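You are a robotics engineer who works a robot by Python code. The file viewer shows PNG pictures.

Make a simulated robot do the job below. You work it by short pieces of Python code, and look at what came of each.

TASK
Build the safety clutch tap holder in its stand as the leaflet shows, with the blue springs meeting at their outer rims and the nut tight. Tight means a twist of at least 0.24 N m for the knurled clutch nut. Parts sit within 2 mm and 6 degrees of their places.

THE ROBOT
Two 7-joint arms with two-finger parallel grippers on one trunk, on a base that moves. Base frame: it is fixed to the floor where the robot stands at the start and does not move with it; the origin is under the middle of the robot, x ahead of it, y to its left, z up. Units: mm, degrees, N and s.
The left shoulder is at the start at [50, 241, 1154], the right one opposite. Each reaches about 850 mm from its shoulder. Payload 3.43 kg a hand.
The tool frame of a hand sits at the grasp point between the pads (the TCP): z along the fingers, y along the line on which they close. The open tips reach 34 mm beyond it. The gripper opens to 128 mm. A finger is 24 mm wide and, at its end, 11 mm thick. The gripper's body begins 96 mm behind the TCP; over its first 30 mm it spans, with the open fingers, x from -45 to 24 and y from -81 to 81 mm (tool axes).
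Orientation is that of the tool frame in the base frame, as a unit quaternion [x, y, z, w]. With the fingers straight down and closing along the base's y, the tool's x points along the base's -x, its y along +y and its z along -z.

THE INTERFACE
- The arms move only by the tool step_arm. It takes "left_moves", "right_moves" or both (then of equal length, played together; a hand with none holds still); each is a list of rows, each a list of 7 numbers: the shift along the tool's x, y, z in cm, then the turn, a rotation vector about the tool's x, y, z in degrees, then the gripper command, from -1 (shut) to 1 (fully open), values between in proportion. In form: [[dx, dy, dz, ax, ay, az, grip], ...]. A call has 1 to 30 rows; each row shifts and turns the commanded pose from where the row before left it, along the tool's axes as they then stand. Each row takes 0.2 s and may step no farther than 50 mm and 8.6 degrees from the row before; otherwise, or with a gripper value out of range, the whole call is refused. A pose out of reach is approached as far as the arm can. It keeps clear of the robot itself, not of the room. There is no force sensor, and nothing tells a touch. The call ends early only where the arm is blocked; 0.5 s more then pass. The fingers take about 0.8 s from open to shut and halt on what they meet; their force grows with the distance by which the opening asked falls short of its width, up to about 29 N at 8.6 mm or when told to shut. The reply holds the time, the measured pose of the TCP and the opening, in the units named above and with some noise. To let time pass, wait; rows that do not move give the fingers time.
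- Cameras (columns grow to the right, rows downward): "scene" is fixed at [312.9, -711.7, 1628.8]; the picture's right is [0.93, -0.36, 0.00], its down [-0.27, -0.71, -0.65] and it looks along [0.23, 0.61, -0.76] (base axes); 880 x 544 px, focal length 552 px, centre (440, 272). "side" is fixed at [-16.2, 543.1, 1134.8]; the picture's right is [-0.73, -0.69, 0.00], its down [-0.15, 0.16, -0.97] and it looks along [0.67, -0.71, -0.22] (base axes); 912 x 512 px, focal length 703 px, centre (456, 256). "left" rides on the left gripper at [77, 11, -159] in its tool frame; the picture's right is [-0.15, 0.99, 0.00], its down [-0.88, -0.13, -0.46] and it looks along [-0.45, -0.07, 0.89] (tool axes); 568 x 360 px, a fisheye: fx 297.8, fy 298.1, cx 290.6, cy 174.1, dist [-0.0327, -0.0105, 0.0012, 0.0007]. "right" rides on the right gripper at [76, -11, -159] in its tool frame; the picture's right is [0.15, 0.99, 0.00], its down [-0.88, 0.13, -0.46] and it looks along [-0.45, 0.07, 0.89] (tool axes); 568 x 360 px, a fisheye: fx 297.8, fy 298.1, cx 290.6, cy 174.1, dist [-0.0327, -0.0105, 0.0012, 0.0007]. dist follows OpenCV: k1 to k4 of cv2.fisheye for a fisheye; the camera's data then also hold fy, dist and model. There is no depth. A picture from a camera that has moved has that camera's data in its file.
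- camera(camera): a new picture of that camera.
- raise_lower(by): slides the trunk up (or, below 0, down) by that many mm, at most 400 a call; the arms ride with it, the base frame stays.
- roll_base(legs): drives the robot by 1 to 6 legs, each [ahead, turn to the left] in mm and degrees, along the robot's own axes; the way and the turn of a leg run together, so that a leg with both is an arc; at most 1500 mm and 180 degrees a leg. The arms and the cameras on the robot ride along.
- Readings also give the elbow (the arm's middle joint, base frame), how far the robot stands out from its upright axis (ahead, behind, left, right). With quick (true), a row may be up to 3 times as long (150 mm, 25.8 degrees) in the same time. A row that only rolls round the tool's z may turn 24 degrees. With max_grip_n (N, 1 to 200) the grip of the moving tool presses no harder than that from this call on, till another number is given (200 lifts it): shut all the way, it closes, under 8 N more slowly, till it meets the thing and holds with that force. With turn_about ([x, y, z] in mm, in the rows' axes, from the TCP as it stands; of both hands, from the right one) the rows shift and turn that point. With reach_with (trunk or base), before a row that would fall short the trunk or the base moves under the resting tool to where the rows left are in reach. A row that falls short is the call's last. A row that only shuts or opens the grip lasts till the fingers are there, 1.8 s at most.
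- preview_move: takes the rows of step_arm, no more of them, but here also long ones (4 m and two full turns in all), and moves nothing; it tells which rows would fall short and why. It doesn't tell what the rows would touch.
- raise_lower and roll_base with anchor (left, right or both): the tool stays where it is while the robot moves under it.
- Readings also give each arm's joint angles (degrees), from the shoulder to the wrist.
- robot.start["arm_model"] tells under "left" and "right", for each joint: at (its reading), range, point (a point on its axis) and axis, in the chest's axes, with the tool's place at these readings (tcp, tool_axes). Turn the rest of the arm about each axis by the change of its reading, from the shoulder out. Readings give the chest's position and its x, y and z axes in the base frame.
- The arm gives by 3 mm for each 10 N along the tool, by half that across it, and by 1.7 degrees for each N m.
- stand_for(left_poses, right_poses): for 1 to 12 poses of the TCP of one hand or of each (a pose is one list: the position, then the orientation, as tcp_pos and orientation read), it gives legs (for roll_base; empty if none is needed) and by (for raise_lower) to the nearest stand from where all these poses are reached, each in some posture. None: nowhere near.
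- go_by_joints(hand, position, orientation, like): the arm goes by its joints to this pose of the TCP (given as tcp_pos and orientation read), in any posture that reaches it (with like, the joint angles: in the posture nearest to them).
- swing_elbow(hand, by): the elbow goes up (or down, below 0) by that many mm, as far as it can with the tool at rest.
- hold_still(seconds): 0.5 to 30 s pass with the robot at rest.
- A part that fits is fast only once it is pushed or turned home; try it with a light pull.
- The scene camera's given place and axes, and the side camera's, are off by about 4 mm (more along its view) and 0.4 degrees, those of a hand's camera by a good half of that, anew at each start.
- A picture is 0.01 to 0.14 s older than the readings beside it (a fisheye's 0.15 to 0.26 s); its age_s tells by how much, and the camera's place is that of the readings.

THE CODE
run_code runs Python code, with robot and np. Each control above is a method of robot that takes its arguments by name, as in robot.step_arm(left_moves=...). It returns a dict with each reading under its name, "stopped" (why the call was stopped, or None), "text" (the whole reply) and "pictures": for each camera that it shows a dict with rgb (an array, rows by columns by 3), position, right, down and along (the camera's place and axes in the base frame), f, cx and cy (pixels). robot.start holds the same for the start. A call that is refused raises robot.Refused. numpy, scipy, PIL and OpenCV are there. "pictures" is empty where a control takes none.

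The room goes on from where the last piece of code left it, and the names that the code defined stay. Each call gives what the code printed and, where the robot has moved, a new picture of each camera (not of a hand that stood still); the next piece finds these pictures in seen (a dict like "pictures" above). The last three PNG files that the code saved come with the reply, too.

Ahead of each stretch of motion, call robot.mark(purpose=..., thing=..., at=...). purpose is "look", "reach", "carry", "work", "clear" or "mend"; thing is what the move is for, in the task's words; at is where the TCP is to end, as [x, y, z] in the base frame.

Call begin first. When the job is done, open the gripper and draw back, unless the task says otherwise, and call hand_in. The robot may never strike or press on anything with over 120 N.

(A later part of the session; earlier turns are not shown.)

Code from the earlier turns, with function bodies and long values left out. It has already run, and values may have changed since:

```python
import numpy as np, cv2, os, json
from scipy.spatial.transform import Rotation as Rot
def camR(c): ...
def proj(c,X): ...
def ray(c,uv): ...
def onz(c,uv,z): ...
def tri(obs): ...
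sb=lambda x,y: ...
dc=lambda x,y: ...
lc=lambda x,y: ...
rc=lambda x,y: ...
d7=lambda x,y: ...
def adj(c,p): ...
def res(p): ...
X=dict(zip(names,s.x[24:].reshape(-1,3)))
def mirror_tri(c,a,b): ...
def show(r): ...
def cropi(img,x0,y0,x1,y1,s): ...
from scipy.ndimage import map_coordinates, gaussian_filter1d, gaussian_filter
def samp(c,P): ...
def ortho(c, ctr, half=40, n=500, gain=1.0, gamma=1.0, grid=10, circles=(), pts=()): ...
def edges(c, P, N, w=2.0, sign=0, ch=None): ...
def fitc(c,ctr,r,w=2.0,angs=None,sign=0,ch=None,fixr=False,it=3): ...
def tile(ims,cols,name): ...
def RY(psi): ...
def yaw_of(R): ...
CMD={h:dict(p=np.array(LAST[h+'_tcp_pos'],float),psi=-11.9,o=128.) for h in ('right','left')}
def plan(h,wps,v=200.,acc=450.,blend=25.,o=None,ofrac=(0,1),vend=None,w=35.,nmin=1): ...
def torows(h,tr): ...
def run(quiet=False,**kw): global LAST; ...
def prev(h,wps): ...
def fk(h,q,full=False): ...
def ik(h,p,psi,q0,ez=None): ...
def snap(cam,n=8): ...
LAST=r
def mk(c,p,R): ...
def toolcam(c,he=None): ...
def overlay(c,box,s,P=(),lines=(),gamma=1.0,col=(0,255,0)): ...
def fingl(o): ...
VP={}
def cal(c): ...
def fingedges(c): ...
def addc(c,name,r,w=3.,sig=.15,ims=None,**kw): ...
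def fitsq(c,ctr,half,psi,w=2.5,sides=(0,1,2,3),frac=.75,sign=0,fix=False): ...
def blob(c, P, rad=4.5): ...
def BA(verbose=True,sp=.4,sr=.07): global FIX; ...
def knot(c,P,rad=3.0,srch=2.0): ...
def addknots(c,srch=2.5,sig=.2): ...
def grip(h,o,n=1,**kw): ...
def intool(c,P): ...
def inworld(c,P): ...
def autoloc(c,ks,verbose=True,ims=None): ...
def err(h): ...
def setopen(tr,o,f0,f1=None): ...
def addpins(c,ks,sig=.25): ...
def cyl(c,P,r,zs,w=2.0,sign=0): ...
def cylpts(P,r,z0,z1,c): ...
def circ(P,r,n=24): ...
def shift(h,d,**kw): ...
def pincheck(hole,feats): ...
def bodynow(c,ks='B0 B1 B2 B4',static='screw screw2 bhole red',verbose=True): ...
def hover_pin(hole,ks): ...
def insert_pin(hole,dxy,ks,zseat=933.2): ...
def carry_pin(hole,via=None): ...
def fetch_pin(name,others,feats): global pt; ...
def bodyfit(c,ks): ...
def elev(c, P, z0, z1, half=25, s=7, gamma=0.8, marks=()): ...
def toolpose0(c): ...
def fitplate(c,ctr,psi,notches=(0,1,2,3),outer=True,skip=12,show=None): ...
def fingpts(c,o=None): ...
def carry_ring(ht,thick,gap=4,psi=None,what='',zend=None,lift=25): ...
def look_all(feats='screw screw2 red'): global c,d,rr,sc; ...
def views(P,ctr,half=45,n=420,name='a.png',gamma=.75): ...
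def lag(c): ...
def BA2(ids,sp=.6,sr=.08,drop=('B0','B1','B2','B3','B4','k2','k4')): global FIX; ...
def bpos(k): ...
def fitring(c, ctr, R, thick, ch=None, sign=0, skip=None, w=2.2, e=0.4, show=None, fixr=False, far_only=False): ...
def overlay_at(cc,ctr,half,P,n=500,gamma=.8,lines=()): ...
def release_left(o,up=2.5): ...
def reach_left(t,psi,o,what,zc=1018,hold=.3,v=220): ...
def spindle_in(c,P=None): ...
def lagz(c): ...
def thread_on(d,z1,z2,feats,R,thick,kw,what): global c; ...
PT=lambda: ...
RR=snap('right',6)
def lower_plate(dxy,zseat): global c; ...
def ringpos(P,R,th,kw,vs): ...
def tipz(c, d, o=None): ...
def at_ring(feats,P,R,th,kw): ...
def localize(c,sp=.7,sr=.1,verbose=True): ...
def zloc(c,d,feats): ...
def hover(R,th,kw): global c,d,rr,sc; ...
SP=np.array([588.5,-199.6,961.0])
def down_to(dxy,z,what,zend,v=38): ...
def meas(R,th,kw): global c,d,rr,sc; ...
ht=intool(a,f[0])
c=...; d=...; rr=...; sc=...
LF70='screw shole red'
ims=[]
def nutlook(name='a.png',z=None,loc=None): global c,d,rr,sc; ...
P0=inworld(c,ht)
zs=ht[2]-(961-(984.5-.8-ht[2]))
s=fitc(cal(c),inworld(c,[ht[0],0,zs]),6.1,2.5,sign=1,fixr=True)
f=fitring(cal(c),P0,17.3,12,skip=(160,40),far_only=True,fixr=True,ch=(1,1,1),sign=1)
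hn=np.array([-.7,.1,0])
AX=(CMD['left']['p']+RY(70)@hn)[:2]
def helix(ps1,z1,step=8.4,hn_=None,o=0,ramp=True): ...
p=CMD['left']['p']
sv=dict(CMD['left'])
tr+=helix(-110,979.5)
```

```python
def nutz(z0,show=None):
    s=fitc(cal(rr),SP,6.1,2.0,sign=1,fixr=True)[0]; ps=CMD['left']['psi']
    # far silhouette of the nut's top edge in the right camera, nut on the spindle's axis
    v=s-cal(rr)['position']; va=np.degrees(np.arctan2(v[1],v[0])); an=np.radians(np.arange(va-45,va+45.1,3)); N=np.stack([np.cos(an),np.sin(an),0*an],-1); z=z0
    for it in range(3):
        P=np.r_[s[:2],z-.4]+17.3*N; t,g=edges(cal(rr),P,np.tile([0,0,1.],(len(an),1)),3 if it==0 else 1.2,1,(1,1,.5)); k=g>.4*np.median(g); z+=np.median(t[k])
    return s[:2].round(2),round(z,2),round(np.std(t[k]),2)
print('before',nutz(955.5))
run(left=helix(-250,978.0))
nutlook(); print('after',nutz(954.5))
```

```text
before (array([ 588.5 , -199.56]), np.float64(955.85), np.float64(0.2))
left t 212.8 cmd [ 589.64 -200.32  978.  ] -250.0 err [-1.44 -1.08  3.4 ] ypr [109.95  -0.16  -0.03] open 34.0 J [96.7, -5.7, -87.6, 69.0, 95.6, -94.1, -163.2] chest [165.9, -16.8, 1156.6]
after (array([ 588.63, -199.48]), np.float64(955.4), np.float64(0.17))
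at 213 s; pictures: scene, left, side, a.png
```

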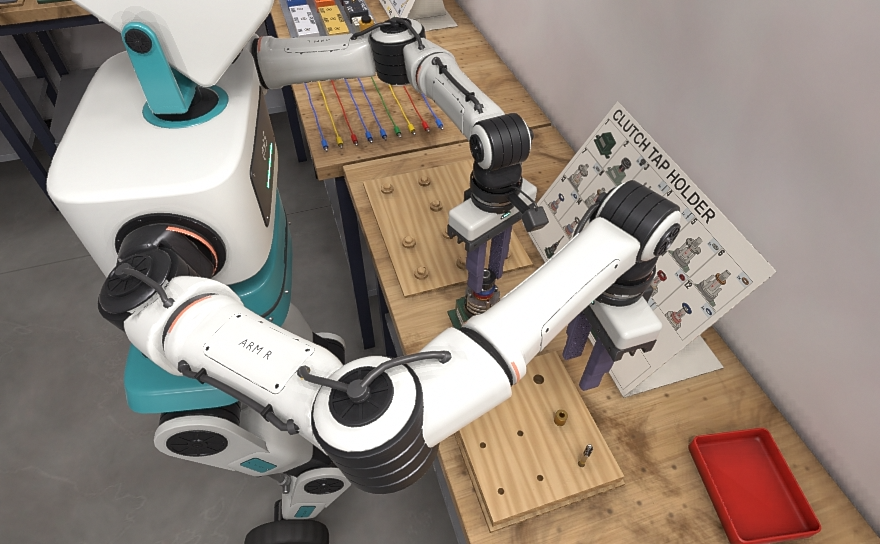

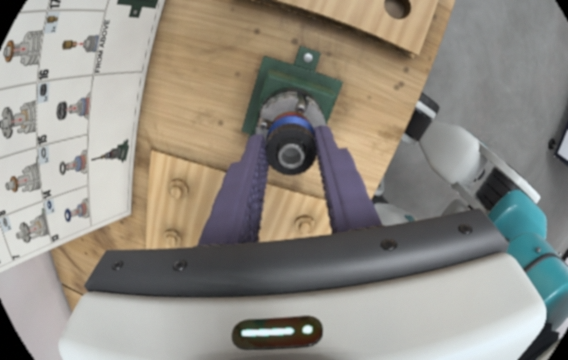

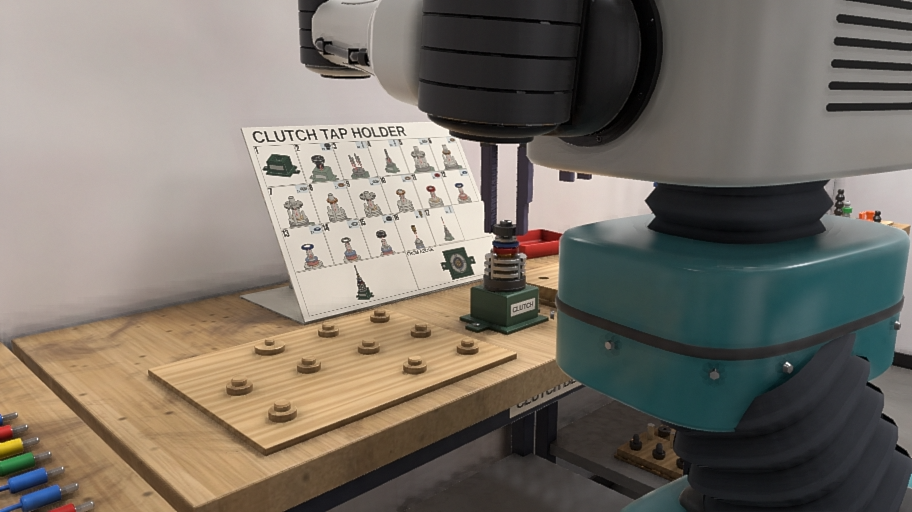

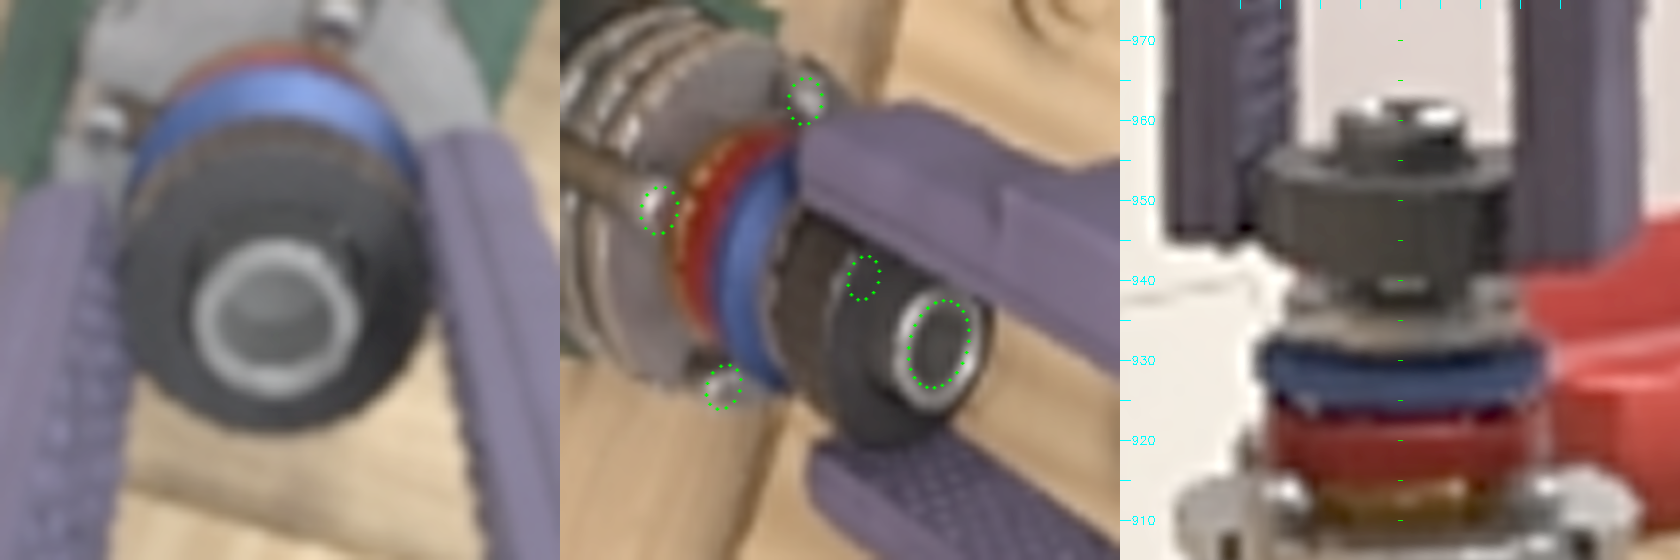

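```python
def roll(p,ps0,ps1,step,o):
    # pure rolls, eased at both ends
    L=abs(ps1-ps0); n=int(np.ceil(L/step))+1; w=np.ones(n); w[0]=w[-1]=.5; s=np.cumsum(w)/w.sum()
    return [(p.copy(),ps0+(ps1-ps0)*x,o) for x in s]
def windback(z,ps1=80,o=46,dxy=(0,0)):
    ps=CMD['left']['psi']; p=np.r_[AX+np.array(dxy),z]
    run(left=[(p,ps,o),(p,ps,o)]+roll(p,ps,ps1,23.8,o))
def nut_in_tool(zt):
    s=fitc(cal(c),inworld(c,[0,0,zt]),6.1,3,sign=1,fixr=True); return intool(c,s[0]).round(2),round(s[2],2)
windback(979.3)
nutlook(); print(nutz(955.2), 'spindle top in tool',nut_in_tool(979.3-1.5-961))
```

```text
left t 216.6 cmd [ 589.31 -199.7   979.3 ] 80.0 err [-1.01 -0.5  -2.2 ] ypr [80.18 -0.24  0.1 ] open 45.9 J [109.9, -7.1, -105.9, 69.3, 115.2, -81.0, 163.7] chest [166.7, -17.9, 1154.3]
(array([ 588.8 , -199.43]), np.float64(955.1), np.float64(0.27)) spindle top in tool (array([-1.19,  0.42, 16.8 ]), np.float64(0.16))
at 217 s; pictures: scene, left, side, a.png
```

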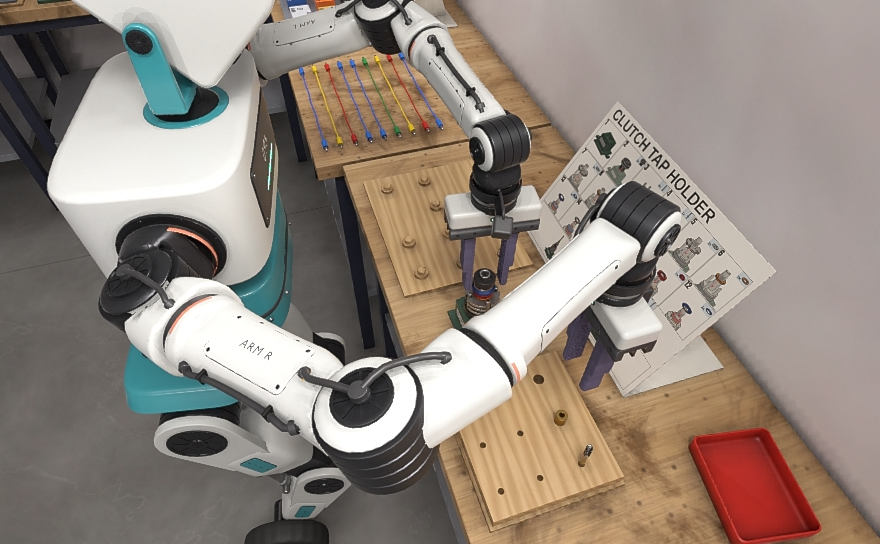

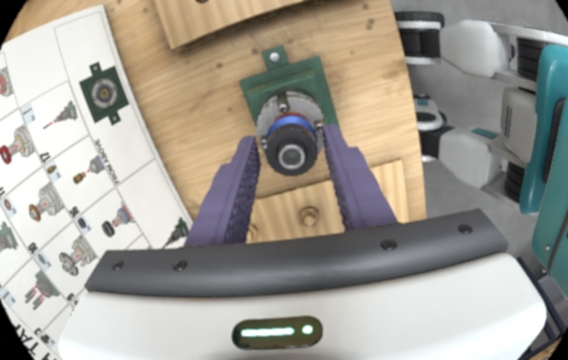

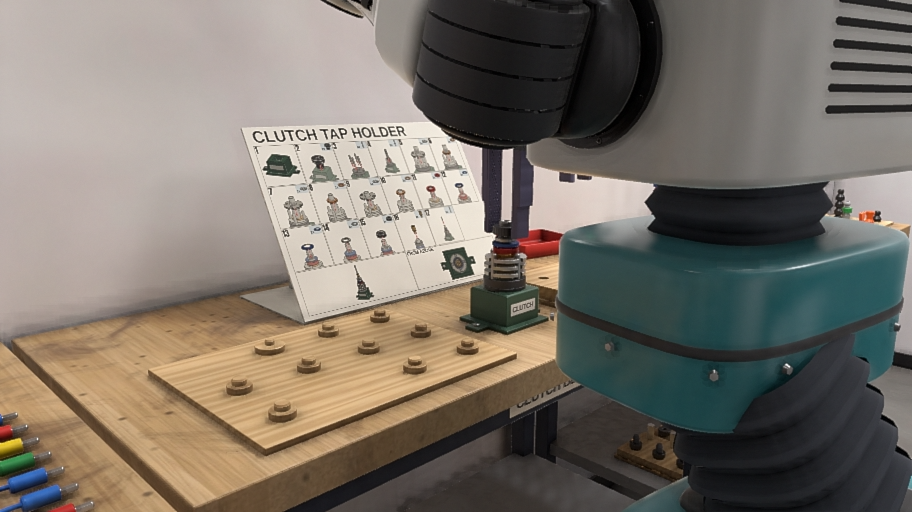

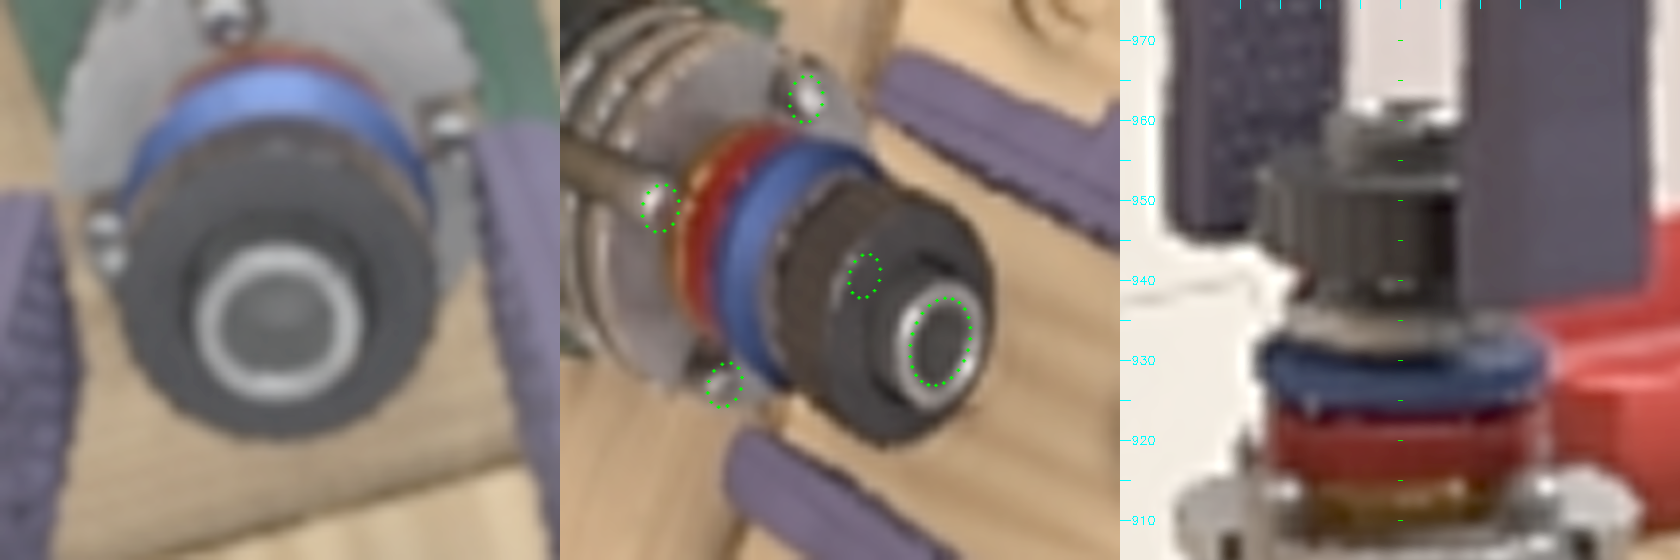

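```python
def stroke(ps1=-252,pre=2.2,step=19):
    p=CMD['left']['p'].copy(); ps=CMD['left']['psi']; q=p-[0,0,pre]
    return run(left=[(p,ps,0),(q,ps,0)]+roll(q,ps,ps1,step,0))
stroke()
nutlook(); print(nutz(954))
```

```text
left t 221.8 cmd [ 589.31 -199.7   977.1 ] -252.0 err [-2.11 -0.1   0.2 ] ypr [107.82   0.28  -0.2 ] open 33.7 J [96.3, -5.0, -87.5, 70.5, 95.0, -93.6, -164.4] chest [167.6, -18.1, 1155.7]
(array([ 588.14, -199.25]), np.float64(954.48), np.float64(0.45))
at 222 s; pictures: scene, left, side, a.png
```

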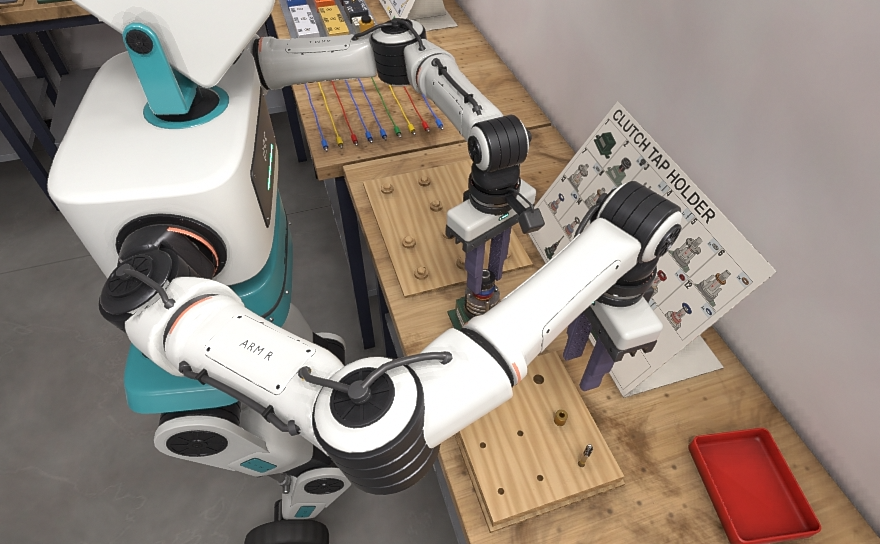

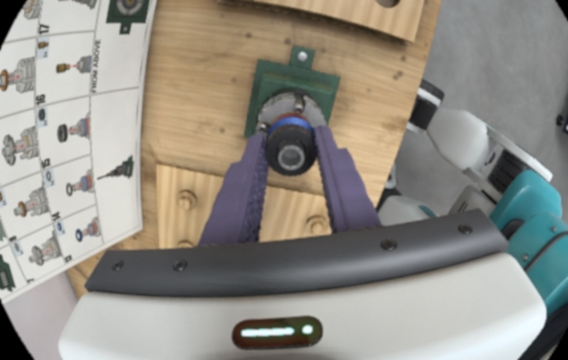

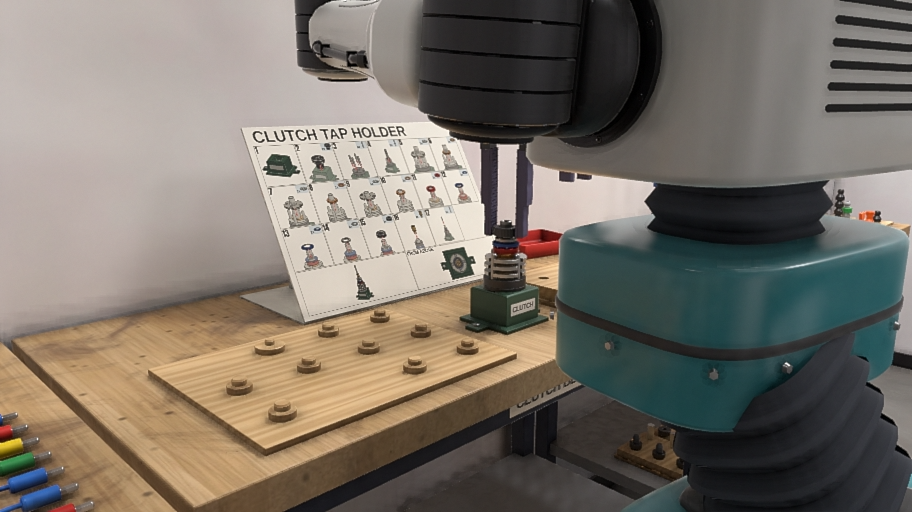

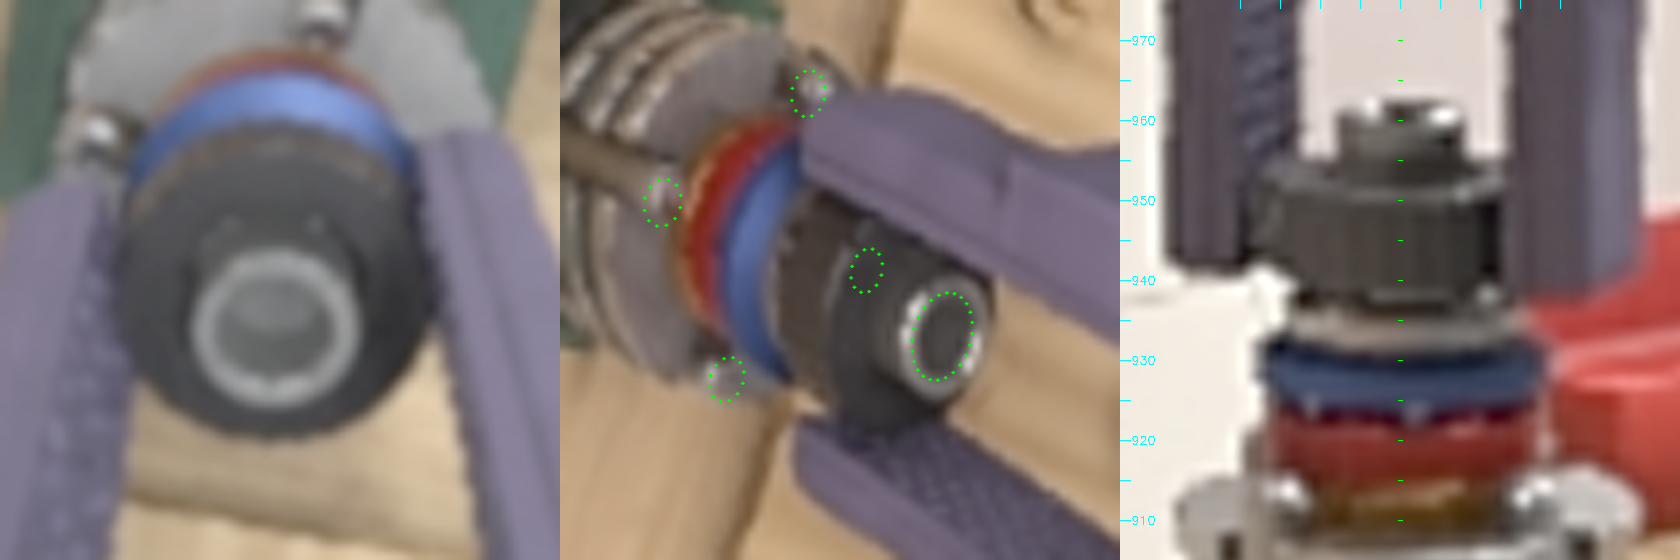

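```python
windback(978.8)
nutlook(); print(nutz(953.5), 'spindle top in tool',nut_in_tool(978.8-2.5-961))
```

```text
left t 225.6 cmd [ 589.31 -199.7   978.8 ] 80.0 err [-2.31 -0.8  -0.7 ] ypr [80.27 -0.25 -0.06] open 45.8 J [109.7, -7.1, -105.6, 69.7, 114.8, -81.0, 164.2] chest [167.6, -18.6, 1154.9]
(array([ 588.46, -199.14]), np.float64(954.15), np.float64(0.53)) spindle top in tool (array([-1.19,  0.06, 15.3 ]), np.float64(0.16))
at 226 s; pictures: scene, left, side, a.png
```

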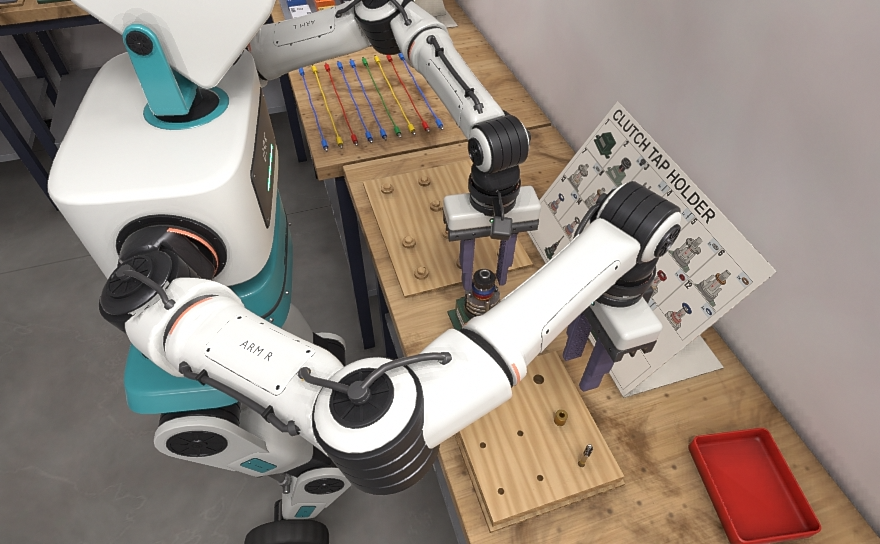

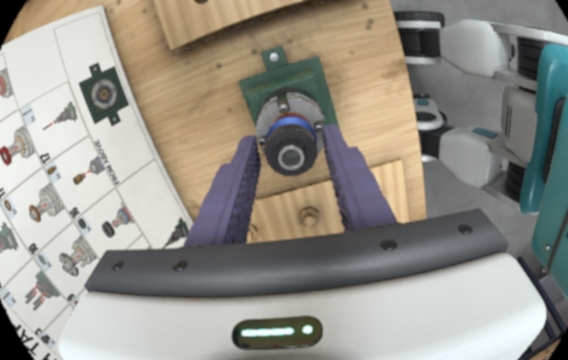

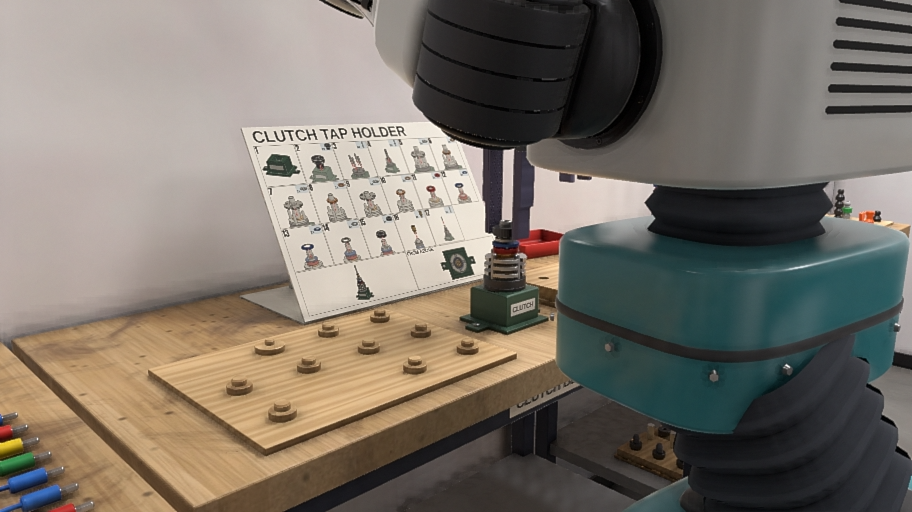

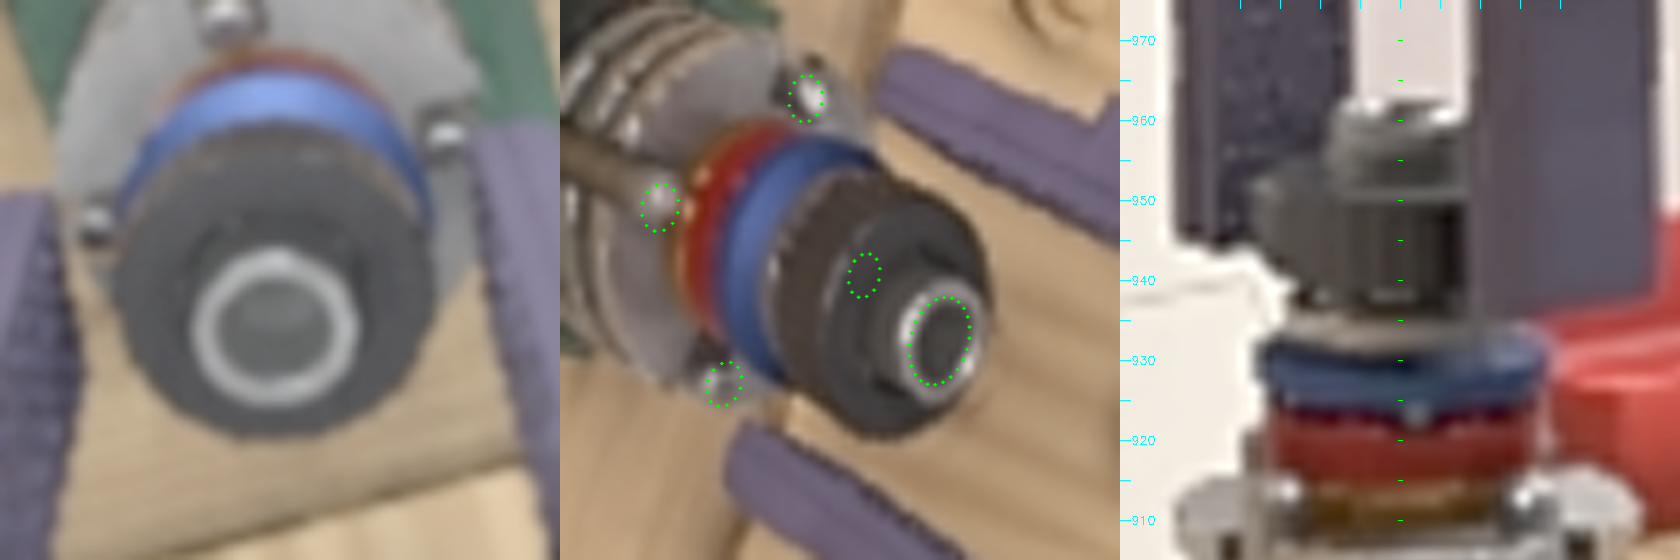

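```python
def sideprof(dd):
    P=SP.copy(); v=P-cal(dd)['position']; n=np.array([v[1],-v[0],0]); n/=np.linalg.norm(n); f=np.array([v[0],v[1],0]); f/=np.linalg.norm(f)
    z=np.arange(928,962,.1); u=np.linspace(-7,5,13)
    G=P[None,None,:]+n*u[None,:,None]-f*np.sqrt(17.2**2-u**2)[None,:,None]; G=np.repeat(G,len(z),0); G[...,2]=z[:,None]
    return z,samp(cal(dd),G).mean((1,2))
def nut_side(dd,z0):
    z,I=sideprof(dd); g=gaussian_filter1d(I,4,order=1); k=np.abs(z-z0)<2.5; return round(z[k][g[k].argmax()],2)
DS=[d]; print('before',nut_side(d,953.5))
stroke(); windback(977.4)
nutlook(); DS.append(d); print('after',nut_side(d,952), 'spindle top in tool',nut_in_tool(977.4-2.5-961))
```

```text
before 952.9
left t 230.6 cmd [ 589.31 -199.7   976.6 ] -252.0 err [-1.91 -1.8  -0.8 ] ypr [107.98  -0.04  -0.25] open 32.7 J [96.8, -5.6, -87.9, 69.5, 95.8, -93.9, -164.7] chest [166.7, -17.1, 1152.8]
left t 234.9 cmd [ 589.31 -199.7   977.4 ] 80.0 err [-2.31 -1.5  -0.5 ] ypr [80.18  0.    0.  ] open 45.5 J [109.7, -6.7, -105.4, 69.9, 114.7, -81.0, 164.1] chest [166.7, -17.2, 1152.4]
after 951.5 spindle top in tool (array([-0.29,  0.29, 13.9 ]), np.float64(0.21))
at 235 s; pictures: scene, side, a.png
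```

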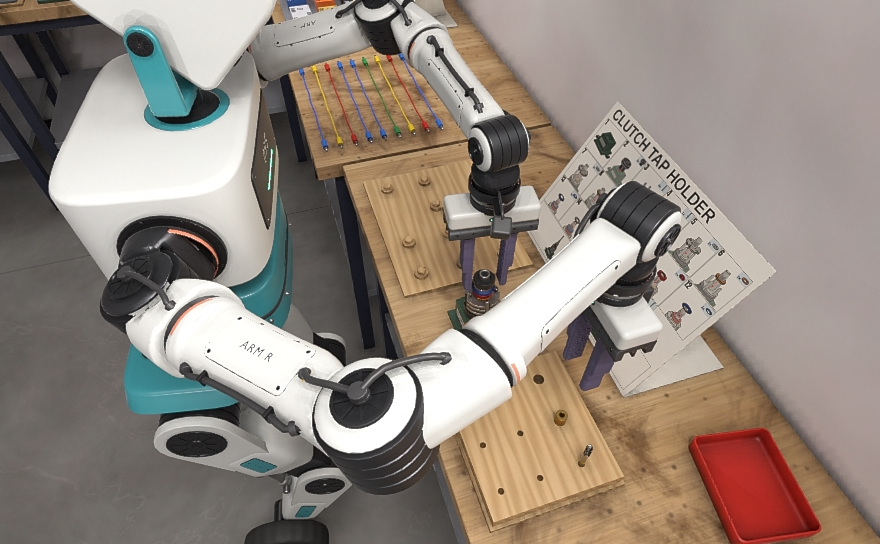

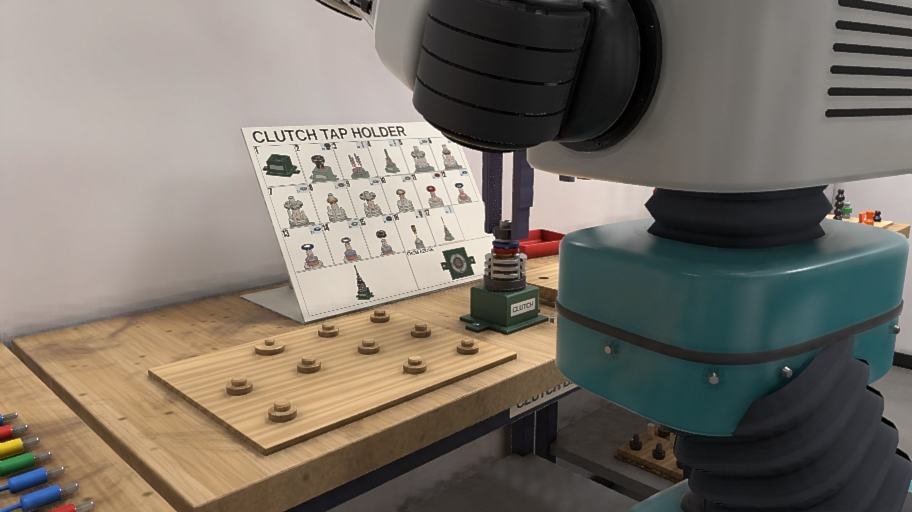

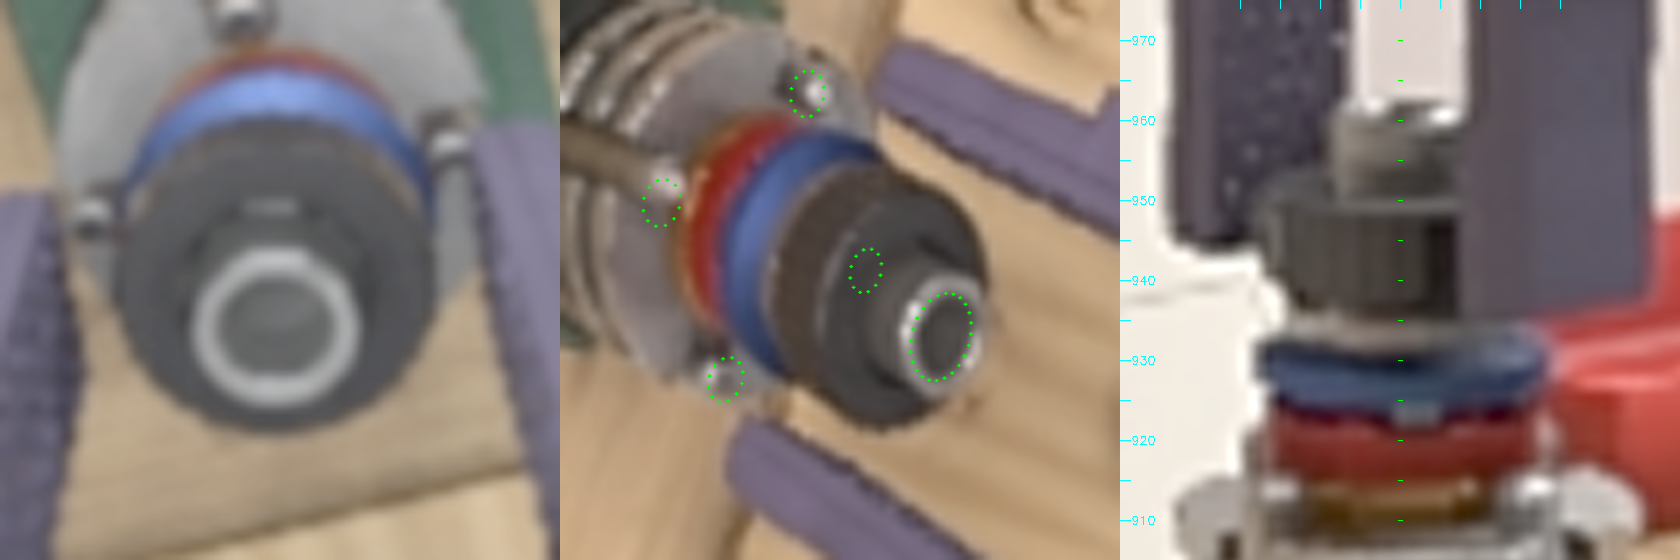

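```python
stroke(pre=1.8); windback(976.4)
nutlook(); DS.append(d); print('after',nut_side(d,950.2), 'spindle top in tool',nut_in_tool(976.4-2.5-961))
```

```text
left t 239.7 cmd [ 589.31 -199.7   975.6 ] -252.0 err [-0.91 -1.   -0.9 ] ypr [108.07   0.     0.  ] open 33.3 J [96.9, -5.2, -88.1, 69.9, 96.0, -93.5, -164.8] chest [167.1, -17.2, 1153.5]
left t 243.9 cmd [ 589.31 -199.7   976.4 ] 80.0 err [-1.91 -1.2  -0.3 ] ypr [80.27 -0.07  0.09] open 46.5 J [108.8, -6.9, -104.6, 69.4, 113.7, -81.7, 164.3] chest [166.6, -17.6, 1154.6]
after 950.1 spindle top in tool (array([-1.38,  0.13, 12.9 ]), np.float64(0.21))
at 244 s; pictures: scene, side, a.png
```

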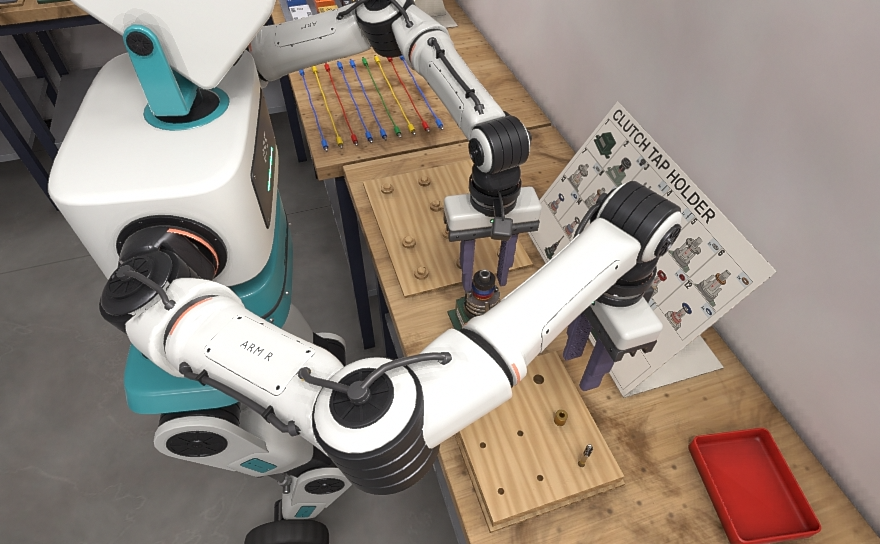

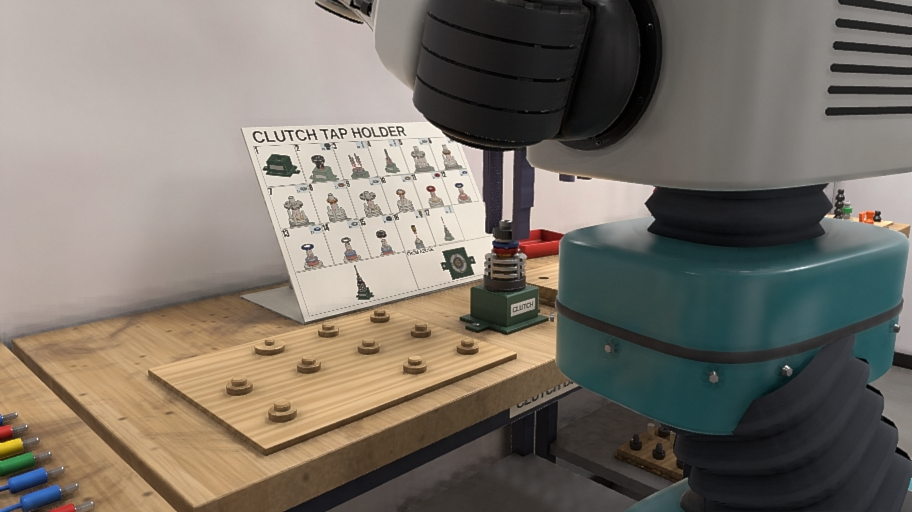

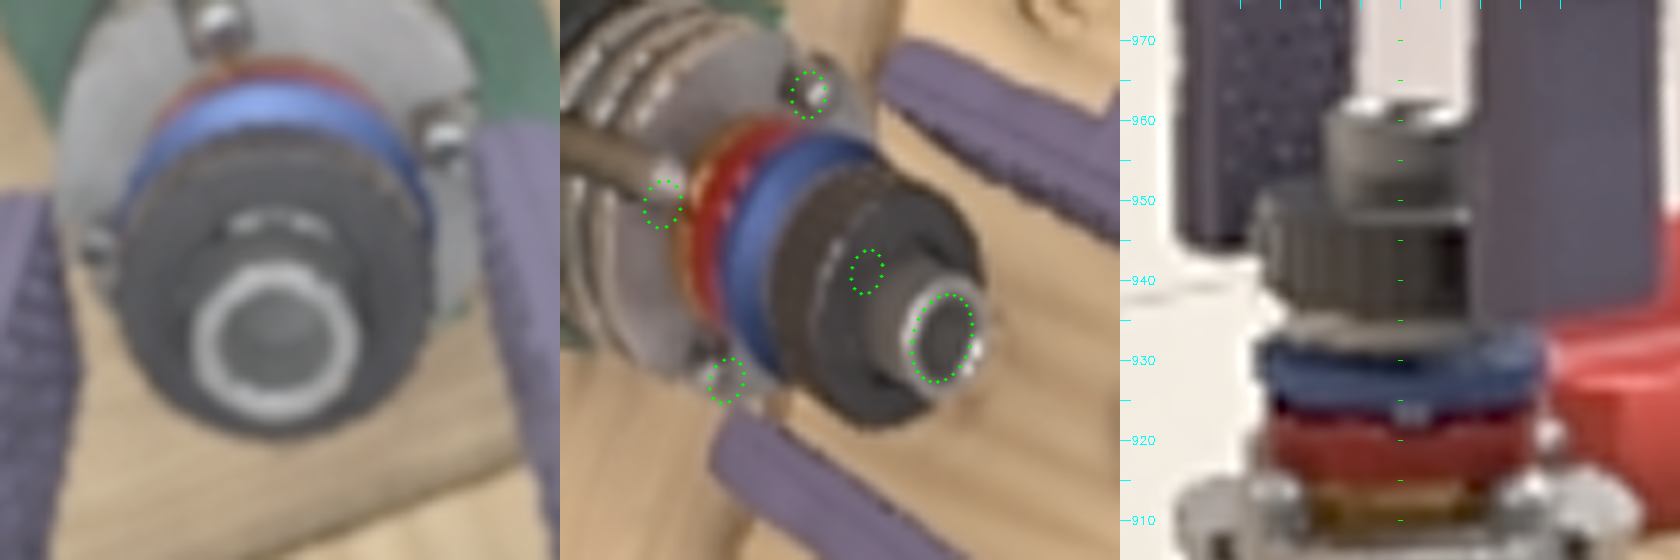

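```python
def give():
    e=yaw_of(Rot.from_quat(LAST['left_orientation']).as_matrix())[0]; return round((e-CMD['left']['psi']+180)%360-180,2)
p=CMD['left']['p'].copy(); q=p-[0,0,1.5]
run(left=[(p,80,0),(q,80,0)]+roll(q,80,-130,18,0),max_grip_n=20); g1=give(); print('give',g1)
if g1<.45:
    run(left=roll(q,-130,-252,15,0)); print('give',give())
nutlook(); print(nut_side(d,948.8))
```

```text
left t 248.0 cmd [ 589.31 -199.7   974.9 ] -130.0 err [-1.71  0.5  -0.8 ] ypr [-129.33   -0.1    -0.05] open 33.6 J [99.2, -5.1, -91.5, 69.9, 99.5, -90.9, -42.6] chest [166.2, -17.5, 1154.6]
give 0.67
947.6
at 248 s; pictures: scene, left, side, a.png
```

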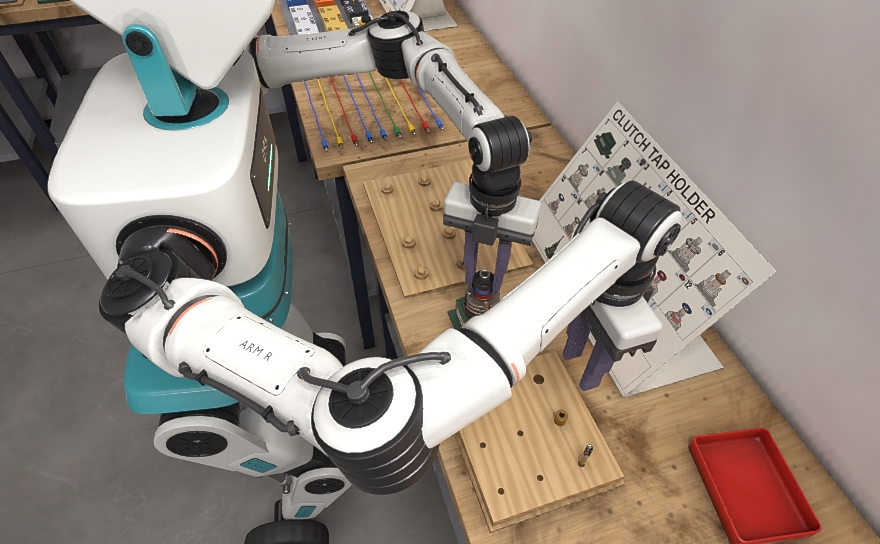

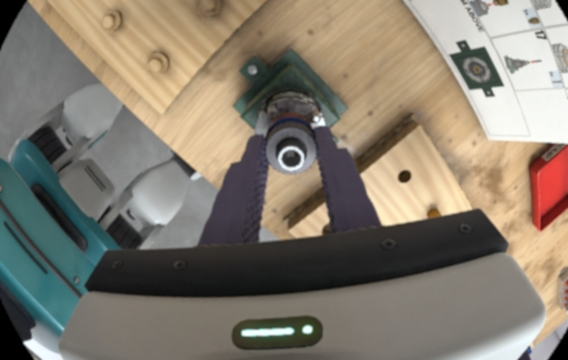

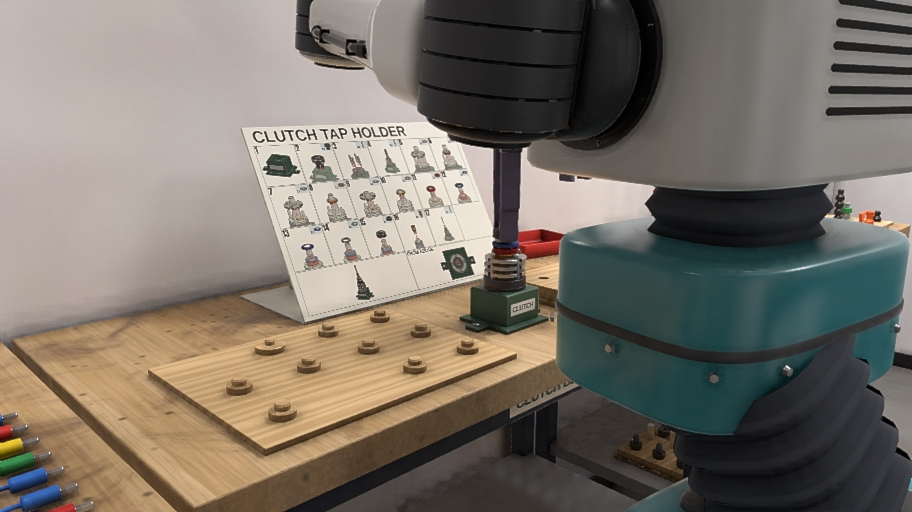

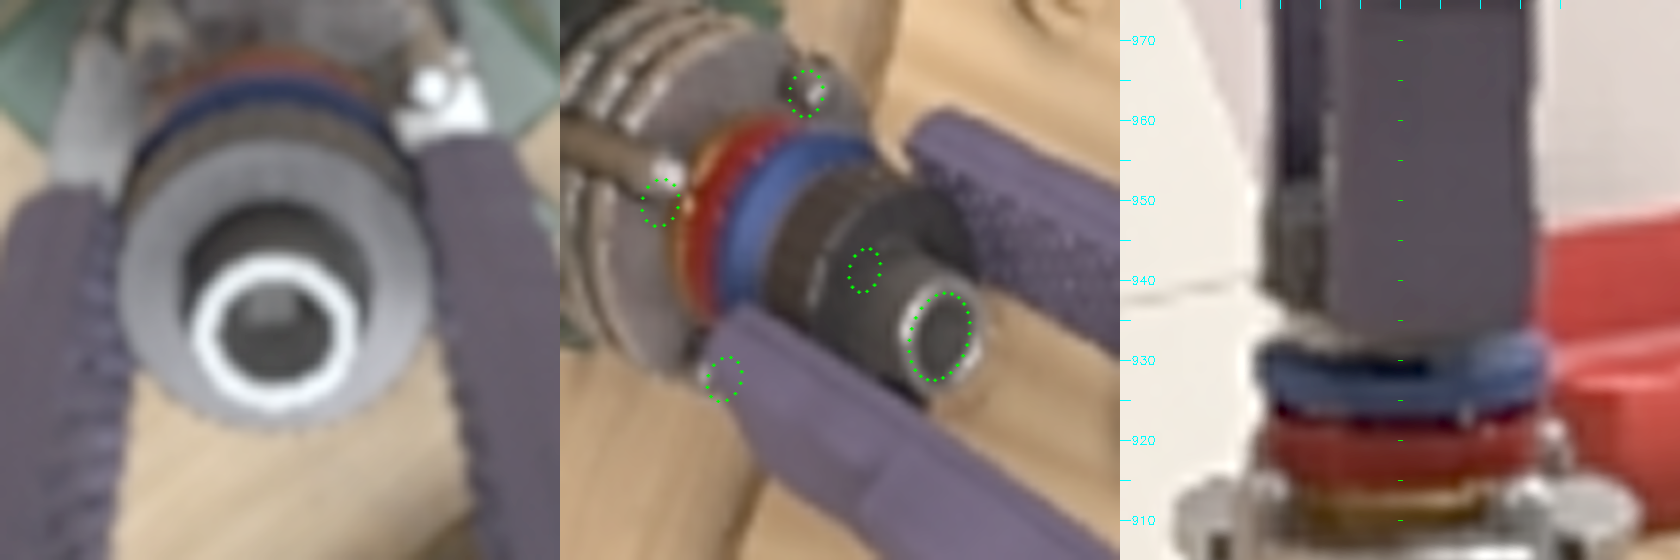

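```python
r0=rr; q=CMD['left']['p'].copy()
run(left=roll(q,-130,-160,7.5,0)); print('give',give())
nutlook()
```

```text
left t 249.7 cmd [ 589.31 -199.7   974.9 ] -160.0 err [-1.21 -1.3   1.  ] ypr [-159.61   -0.07   -0.25] open 32.8 J [98.3, -5.4, -90.5, 69.7, 98.3, -91.8, -72.6] chest [166.4, -16.5, 1154.0]
give 0.39
at 250 s; pictures: scene, left, side, a.png
```

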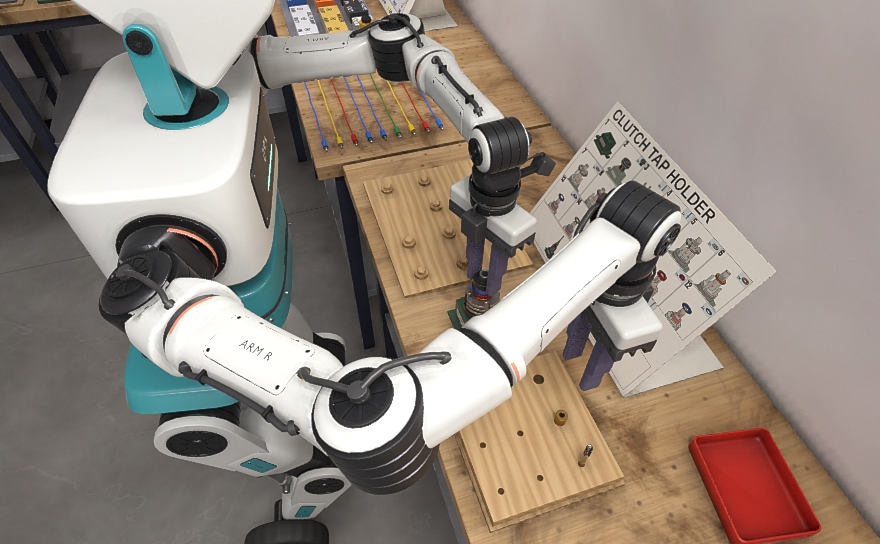

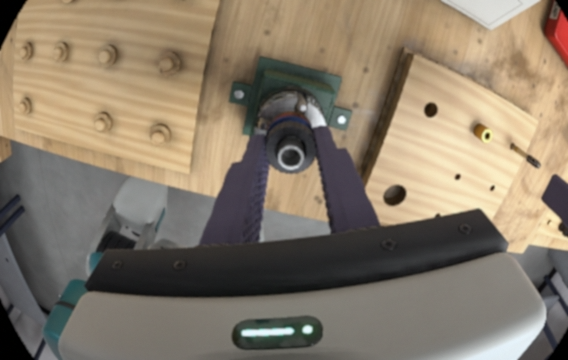

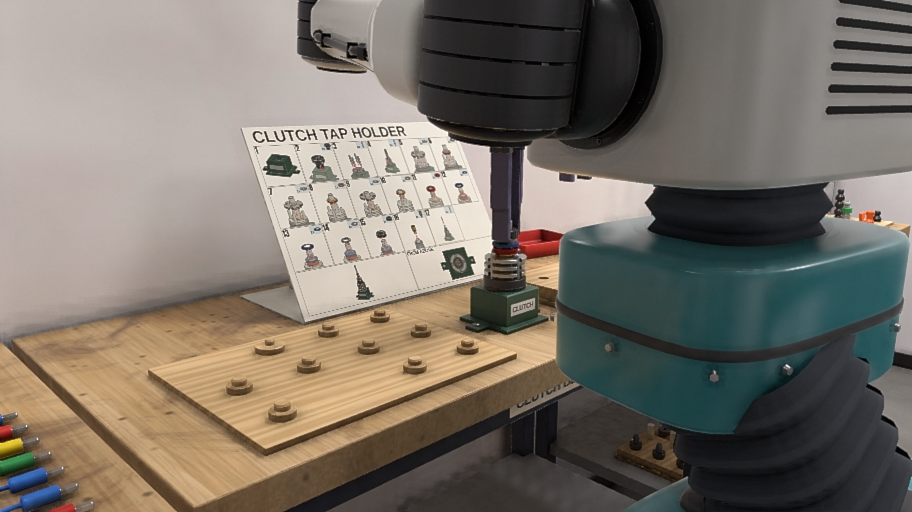

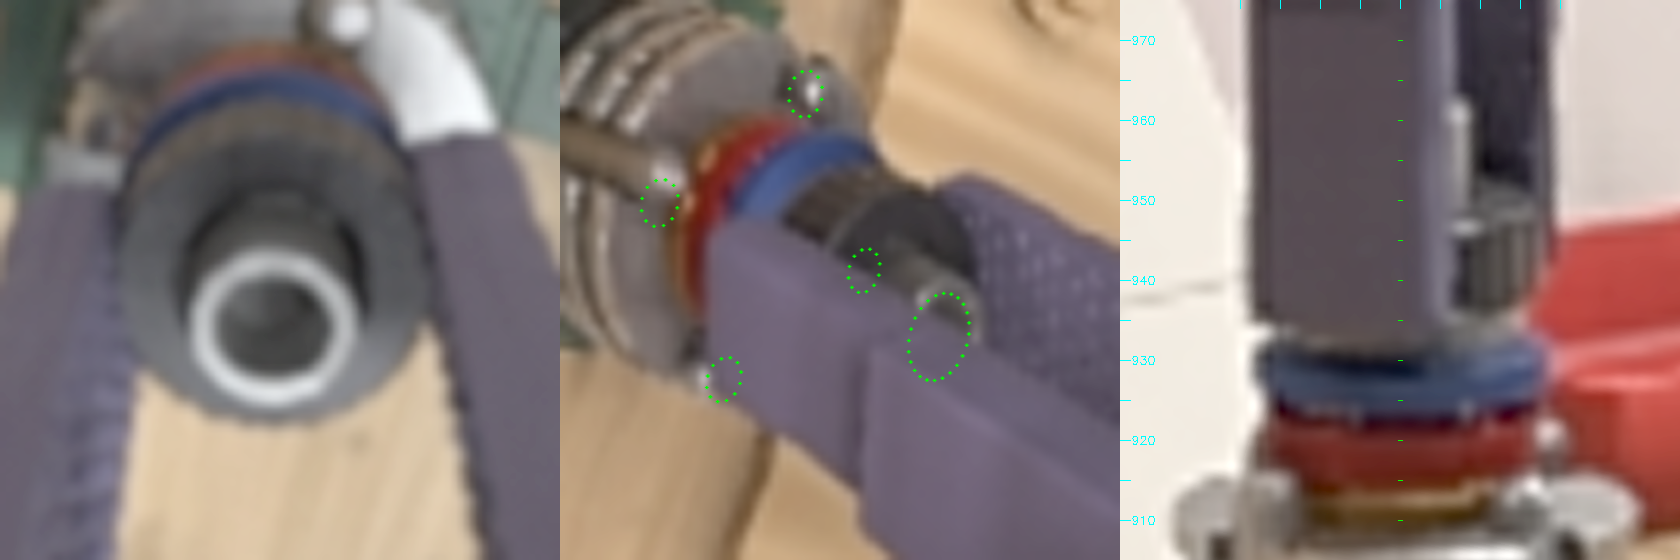

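```python
q=CMD['left']['p'].copy()
run(left=[(q,-160,0)]*2+roll(q,-160,-185,7.5,0),max_grip_n=200); print('give',give())
nutlook()
```

```text
left t 251.4 cmd [ 589.31 -199.7   974.9 ] -185.0 err [-1.01 -1.3   1.  ] ypr [176.33  -0.01  -0.23] open 32.8 J [97.1, -5.5, -89.0, 69.4, 96.6, -93.1, -96.6] chest [166.3, -16.2, 1154.0]
give 1.33
at 251 s; pictures: scene, left, side, a.png
```

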